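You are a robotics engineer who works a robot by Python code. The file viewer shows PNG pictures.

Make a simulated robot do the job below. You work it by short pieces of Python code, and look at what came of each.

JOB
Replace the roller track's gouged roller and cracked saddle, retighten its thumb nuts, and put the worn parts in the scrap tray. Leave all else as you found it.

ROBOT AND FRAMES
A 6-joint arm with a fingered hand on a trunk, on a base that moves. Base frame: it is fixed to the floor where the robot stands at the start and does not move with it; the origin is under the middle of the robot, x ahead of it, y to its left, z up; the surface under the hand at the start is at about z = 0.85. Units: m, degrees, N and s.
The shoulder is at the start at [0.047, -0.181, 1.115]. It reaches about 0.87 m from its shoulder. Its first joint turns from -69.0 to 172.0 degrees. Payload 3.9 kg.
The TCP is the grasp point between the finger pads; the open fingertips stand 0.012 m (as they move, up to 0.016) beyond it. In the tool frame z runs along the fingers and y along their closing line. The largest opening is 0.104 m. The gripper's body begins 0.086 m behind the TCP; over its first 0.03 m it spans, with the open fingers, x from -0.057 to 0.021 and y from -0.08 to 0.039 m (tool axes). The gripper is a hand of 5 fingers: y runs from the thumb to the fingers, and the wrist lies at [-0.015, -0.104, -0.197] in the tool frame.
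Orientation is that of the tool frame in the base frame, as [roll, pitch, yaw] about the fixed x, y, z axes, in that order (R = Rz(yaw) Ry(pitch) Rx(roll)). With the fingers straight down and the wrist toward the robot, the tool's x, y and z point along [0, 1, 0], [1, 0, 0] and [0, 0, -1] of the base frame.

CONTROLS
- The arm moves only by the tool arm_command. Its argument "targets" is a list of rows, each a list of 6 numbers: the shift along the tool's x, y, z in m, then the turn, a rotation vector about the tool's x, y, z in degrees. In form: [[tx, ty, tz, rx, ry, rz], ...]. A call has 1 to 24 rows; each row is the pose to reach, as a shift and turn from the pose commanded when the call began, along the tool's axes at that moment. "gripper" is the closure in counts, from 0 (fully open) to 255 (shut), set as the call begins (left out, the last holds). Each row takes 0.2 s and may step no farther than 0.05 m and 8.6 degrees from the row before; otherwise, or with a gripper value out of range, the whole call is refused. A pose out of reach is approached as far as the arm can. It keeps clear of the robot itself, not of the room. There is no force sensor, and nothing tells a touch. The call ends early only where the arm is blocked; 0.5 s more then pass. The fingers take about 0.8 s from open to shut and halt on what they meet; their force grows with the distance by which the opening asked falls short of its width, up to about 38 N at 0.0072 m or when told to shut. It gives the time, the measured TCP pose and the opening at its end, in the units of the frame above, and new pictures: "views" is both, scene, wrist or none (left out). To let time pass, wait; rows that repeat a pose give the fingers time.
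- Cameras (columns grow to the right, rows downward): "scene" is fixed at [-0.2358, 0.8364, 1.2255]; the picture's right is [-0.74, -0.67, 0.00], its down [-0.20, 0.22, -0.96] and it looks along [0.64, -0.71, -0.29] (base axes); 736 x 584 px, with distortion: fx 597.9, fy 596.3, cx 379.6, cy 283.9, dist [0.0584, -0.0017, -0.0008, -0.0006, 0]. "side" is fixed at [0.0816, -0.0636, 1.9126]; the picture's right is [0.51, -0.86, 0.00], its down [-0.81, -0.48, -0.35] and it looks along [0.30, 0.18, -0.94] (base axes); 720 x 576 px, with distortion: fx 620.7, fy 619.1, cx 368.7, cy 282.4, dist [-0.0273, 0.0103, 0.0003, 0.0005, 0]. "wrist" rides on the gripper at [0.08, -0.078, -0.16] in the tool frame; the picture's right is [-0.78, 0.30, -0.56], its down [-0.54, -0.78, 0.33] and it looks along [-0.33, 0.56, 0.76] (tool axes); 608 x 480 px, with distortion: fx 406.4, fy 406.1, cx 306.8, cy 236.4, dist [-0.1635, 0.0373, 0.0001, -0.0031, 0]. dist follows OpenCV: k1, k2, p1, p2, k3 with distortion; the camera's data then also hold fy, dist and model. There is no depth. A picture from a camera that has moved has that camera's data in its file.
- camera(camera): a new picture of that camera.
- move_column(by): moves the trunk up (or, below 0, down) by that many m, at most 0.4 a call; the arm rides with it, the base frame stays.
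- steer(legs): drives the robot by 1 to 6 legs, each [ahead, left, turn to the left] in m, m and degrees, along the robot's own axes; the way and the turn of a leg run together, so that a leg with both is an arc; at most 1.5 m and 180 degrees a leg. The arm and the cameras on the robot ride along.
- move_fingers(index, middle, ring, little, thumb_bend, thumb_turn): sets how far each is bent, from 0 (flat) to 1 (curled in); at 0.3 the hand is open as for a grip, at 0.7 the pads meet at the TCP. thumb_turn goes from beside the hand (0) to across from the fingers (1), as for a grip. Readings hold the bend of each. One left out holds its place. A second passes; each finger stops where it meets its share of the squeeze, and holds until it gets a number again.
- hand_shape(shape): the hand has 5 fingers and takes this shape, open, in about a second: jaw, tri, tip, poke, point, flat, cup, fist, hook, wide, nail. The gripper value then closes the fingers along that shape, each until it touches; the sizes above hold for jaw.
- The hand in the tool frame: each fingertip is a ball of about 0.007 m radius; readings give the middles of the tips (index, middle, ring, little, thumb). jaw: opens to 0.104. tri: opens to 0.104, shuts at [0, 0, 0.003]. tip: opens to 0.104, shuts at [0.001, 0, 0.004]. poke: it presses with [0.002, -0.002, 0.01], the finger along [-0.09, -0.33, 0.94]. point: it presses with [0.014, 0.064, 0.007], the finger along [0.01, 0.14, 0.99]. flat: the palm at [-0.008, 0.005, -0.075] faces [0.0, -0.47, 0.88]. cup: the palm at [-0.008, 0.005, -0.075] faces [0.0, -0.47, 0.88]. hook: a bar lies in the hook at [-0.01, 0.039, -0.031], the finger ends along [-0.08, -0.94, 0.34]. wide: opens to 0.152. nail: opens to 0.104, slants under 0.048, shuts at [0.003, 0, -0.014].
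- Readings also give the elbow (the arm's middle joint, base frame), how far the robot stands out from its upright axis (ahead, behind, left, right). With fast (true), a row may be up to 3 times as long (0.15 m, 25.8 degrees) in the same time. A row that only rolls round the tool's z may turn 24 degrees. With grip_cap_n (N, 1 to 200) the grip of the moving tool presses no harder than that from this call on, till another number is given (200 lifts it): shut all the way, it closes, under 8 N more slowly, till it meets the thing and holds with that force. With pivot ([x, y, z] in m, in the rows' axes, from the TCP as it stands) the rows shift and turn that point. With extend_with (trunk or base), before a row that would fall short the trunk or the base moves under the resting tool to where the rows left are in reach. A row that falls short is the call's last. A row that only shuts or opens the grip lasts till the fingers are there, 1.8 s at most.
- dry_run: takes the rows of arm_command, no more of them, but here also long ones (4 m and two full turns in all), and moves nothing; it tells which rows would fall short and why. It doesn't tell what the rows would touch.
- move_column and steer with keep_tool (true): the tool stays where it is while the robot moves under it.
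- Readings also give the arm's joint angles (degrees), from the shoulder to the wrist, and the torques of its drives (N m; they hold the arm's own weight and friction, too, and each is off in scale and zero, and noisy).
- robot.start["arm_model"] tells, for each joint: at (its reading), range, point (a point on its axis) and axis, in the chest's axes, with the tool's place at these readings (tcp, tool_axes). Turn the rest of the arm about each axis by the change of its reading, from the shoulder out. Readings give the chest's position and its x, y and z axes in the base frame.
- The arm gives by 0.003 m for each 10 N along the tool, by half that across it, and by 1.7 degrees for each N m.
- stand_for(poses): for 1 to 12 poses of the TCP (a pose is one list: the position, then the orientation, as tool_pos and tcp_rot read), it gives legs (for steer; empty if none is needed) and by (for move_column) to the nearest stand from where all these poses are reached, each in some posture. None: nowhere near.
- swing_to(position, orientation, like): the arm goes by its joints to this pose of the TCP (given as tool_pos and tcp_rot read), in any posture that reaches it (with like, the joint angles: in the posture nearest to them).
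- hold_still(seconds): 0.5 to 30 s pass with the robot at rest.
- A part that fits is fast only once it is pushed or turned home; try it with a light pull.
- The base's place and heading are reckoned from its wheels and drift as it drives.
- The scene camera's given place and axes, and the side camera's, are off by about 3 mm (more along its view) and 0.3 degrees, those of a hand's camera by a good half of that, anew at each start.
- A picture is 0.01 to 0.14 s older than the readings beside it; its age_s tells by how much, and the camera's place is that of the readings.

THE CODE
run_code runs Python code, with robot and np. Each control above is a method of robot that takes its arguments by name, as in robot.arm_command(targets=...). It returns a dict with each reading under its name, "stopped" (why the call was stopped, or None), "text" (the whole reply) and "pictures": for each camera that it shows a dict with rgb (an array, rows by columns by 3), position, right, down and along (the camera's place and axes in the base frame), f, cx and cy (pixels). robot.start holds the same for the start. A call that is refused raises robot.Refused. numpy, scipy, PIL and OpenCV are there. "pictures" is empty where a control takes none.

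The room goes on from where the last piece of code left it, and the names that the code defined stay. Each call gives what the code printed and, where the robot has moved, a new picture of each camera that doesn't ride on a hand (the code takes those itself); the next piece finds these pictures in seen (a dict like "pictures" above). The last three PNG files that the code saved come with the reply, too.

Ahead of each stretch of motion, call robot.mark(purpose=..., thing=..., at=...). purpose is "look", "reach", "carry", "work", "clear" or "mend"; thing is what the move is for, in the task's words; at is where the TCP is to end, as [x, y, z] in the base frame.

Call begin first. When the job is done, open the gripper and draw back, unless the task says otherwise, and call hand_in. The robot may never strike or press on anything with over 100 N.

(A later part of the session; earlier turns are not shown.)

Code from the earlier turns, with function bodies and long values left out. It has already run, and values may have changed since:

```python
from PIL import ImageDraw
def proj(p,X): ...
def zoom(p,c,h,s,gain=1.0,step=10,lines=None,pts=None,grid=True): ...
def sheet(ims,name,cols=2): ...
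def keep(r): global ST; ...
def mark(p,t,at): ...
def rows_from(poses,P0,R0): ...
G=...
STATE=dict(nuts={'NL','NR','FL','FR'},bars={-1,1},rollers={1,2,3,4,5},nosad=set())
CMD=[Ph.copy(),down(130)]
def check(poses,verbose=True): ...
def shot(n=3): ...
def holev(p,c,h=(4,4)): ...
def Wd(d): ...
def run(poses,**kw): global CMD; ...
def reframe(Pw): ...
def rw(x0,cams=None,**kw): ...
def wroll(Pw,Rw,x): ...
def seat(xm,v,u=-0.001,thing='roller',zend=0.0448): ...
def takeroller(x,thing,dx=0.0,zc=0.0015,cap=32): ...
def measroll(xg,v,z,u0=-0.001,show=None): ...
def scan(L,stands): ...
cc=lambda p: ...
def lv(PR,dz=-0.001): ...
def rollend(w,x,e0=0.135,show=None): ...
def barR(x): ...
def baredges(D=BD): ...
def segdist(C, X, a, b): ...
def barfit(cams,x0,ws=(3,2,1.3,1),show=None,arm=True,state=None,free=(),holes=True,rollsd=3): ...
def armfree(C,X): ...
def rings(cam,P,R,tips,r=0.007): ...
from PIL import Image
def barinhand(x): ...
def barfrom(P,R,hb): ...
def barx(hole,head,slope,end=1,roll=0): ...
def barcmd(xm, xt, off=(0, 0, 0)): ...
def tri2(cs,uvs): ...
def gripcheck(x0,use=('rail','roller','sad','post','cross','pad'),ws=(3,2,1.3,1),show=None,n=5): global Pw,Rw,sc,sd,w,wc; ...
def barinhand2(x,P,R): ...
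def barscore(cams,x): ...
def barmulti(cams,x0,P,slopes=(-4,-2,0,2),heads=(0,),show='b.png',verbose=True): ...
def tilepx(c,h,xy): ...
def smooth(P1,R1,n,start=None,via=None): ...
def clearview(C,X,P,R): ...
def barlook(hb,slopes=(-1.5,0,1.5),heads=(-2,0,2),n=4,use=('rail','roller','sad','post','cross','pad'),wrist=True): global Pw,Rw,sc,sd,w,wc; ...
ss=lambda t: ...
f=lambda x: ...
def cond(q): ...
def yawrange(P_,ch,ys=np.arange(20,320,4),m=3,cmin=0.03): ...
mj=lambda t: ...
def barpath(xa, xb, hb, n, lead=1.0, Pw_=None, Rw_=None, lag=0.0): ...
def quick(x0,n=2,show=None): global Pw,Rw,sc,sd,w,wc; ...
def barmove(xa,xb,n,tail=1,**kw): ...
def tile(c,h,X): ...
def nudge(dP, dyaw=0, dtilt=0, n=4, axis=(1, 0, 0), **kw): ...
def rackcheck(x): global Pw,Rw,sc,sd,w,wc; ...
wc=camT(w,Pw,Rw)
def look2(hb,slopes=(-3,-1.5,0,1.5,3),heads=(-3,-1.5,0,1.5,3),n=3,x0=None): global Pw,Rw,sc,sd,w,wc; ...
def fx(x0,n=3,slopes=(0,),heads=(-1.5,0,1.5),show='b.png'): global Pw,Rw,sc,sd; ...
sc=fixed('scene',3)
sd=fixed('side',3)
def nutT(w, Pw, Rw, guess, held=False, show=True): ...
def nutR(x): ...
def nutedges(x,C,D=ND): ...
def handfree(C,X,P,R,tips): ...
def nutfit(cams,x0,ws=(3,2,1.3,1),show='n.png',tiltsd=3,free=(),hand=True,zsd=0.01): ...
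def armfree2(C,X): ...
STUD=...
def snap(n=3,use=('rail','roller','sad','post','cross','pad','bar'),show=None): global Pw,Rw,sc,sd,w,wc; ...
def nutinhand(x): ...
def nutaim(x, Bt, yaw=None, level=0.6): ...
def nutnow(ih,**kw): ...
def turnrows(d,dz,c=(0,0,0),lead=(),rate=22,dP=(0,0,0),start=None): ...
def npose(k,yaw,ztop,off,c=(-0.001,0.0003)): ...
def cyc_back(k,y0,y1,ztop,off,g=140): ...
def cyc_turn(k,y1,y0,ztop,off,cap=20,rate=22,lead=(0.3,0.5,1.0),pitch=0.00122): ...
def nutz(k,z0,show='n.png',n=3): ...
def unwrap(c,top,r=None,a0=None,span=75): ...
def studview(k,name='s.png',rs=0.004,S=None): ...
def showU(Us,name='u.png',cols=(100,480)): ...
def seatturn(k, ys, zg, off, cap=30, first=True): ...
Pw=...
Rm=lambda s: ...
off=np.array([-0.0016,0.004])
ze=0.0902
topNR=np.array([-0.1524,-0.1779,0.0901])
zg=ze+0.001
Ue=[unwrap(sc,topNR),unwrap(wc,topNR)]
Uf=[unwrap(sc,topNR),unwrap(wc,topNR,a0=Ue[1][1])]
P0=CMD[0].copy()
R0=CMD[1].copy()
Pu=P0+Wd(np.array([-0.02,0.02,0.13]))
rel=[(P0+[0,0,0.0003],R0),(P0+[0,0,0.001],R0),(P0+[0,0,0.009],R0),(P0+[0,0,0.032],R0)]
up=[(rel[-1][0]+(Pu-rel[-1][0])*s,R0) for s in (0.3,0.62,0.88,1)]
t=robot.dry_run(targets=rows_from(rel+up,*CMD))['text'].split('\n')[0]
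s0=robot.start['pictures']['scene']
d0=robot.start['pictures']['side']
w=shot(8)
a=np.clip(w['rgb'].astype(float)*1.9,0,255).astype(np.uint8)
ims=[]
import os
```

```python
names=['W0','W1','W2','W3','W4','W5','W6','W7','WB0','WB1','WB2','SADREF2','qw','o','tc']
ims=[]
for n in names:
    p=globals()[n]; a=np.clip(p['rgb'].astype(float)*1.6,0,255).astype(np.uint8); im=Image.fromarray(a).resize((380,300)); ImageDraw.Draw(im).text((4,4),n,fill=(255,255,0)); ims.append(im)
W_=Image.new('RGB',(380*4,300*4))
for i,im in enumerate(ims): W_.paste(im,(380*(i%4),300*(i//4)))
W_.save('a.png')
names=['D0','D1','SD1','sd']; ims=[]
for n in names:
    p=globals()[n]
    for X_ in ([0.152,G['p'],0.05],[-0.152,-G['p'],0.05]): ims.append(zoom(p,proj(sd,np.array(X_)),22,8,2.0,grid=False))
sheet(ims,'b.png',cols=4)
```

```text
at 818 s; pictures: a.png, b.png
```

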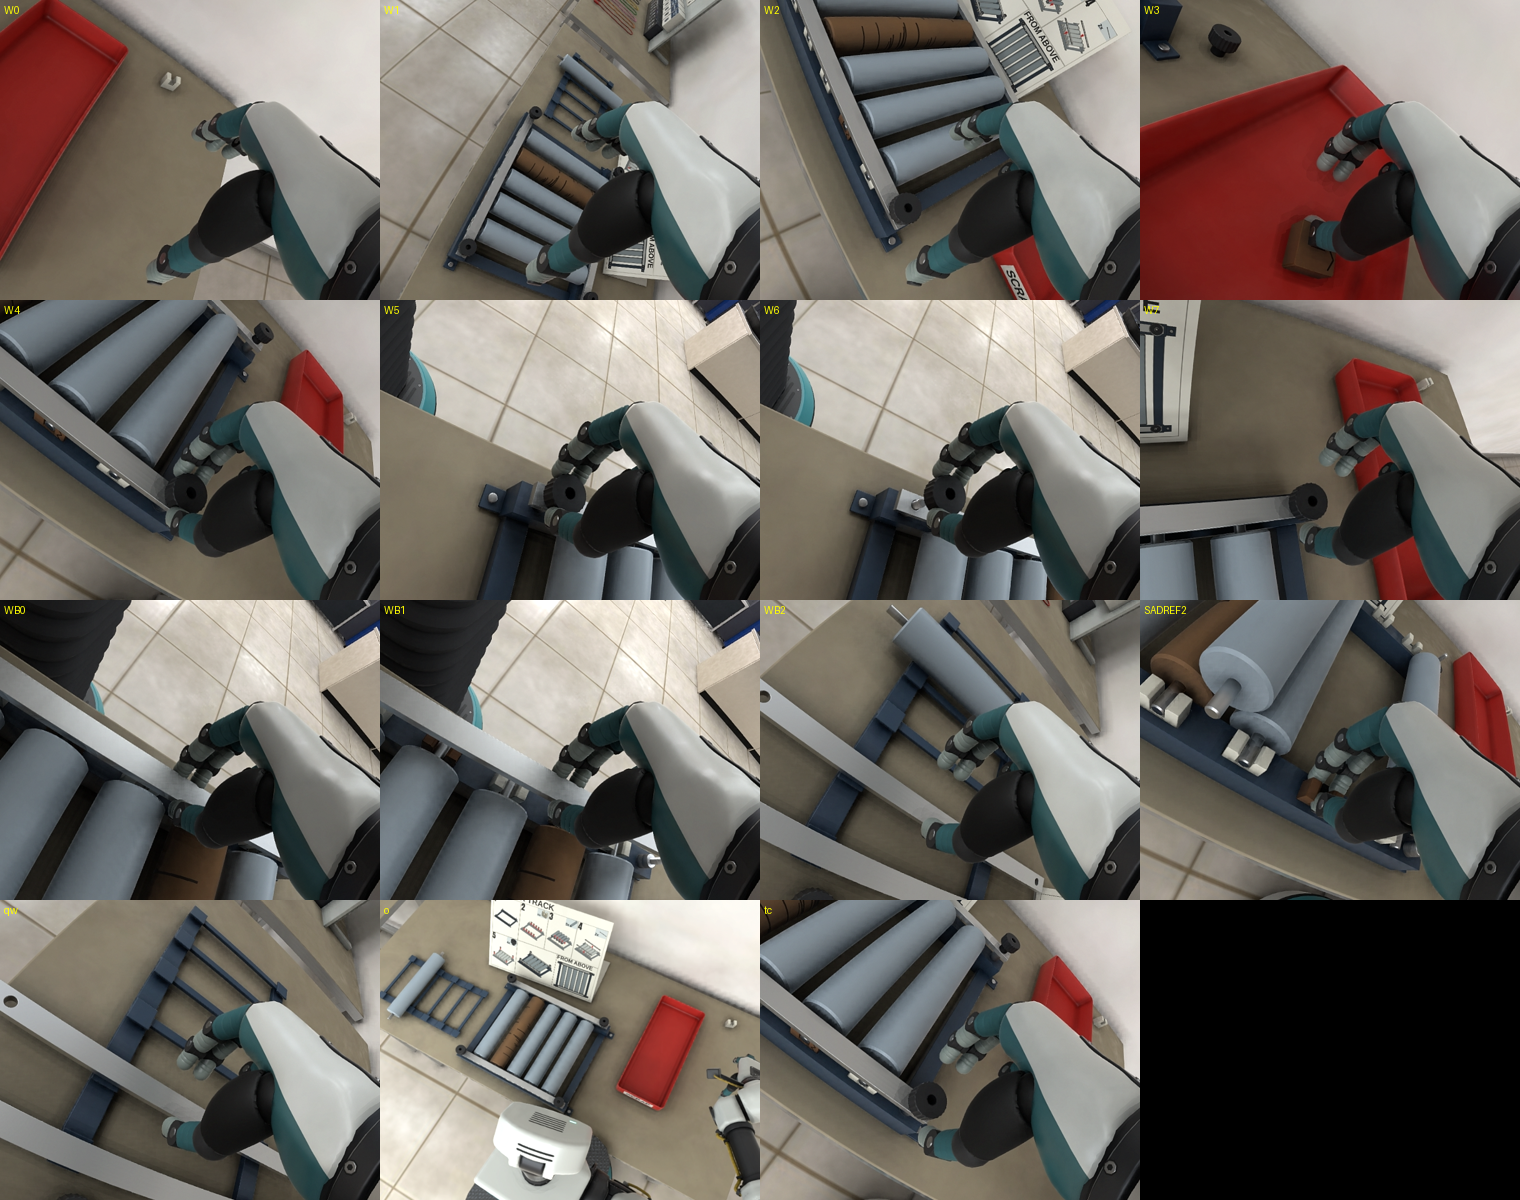

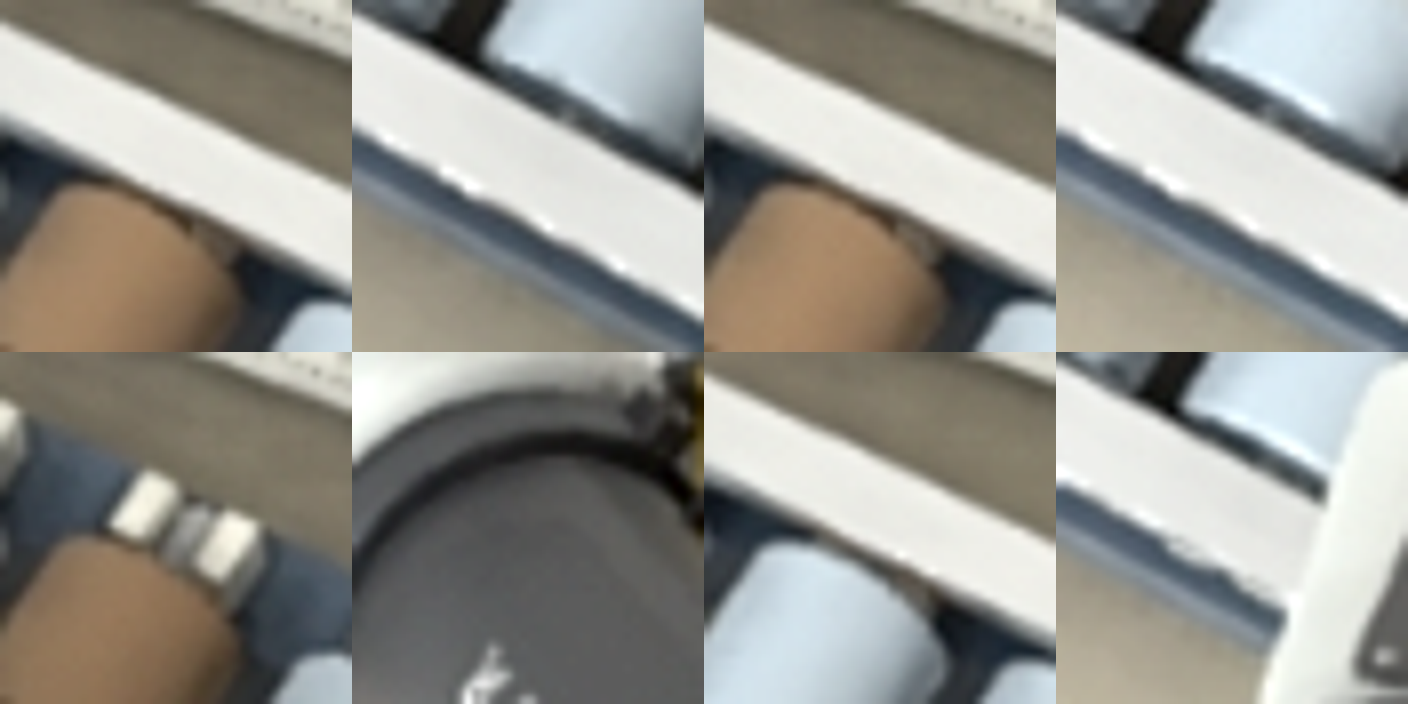

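Request:
hand_in()

```text
Handed in.
```

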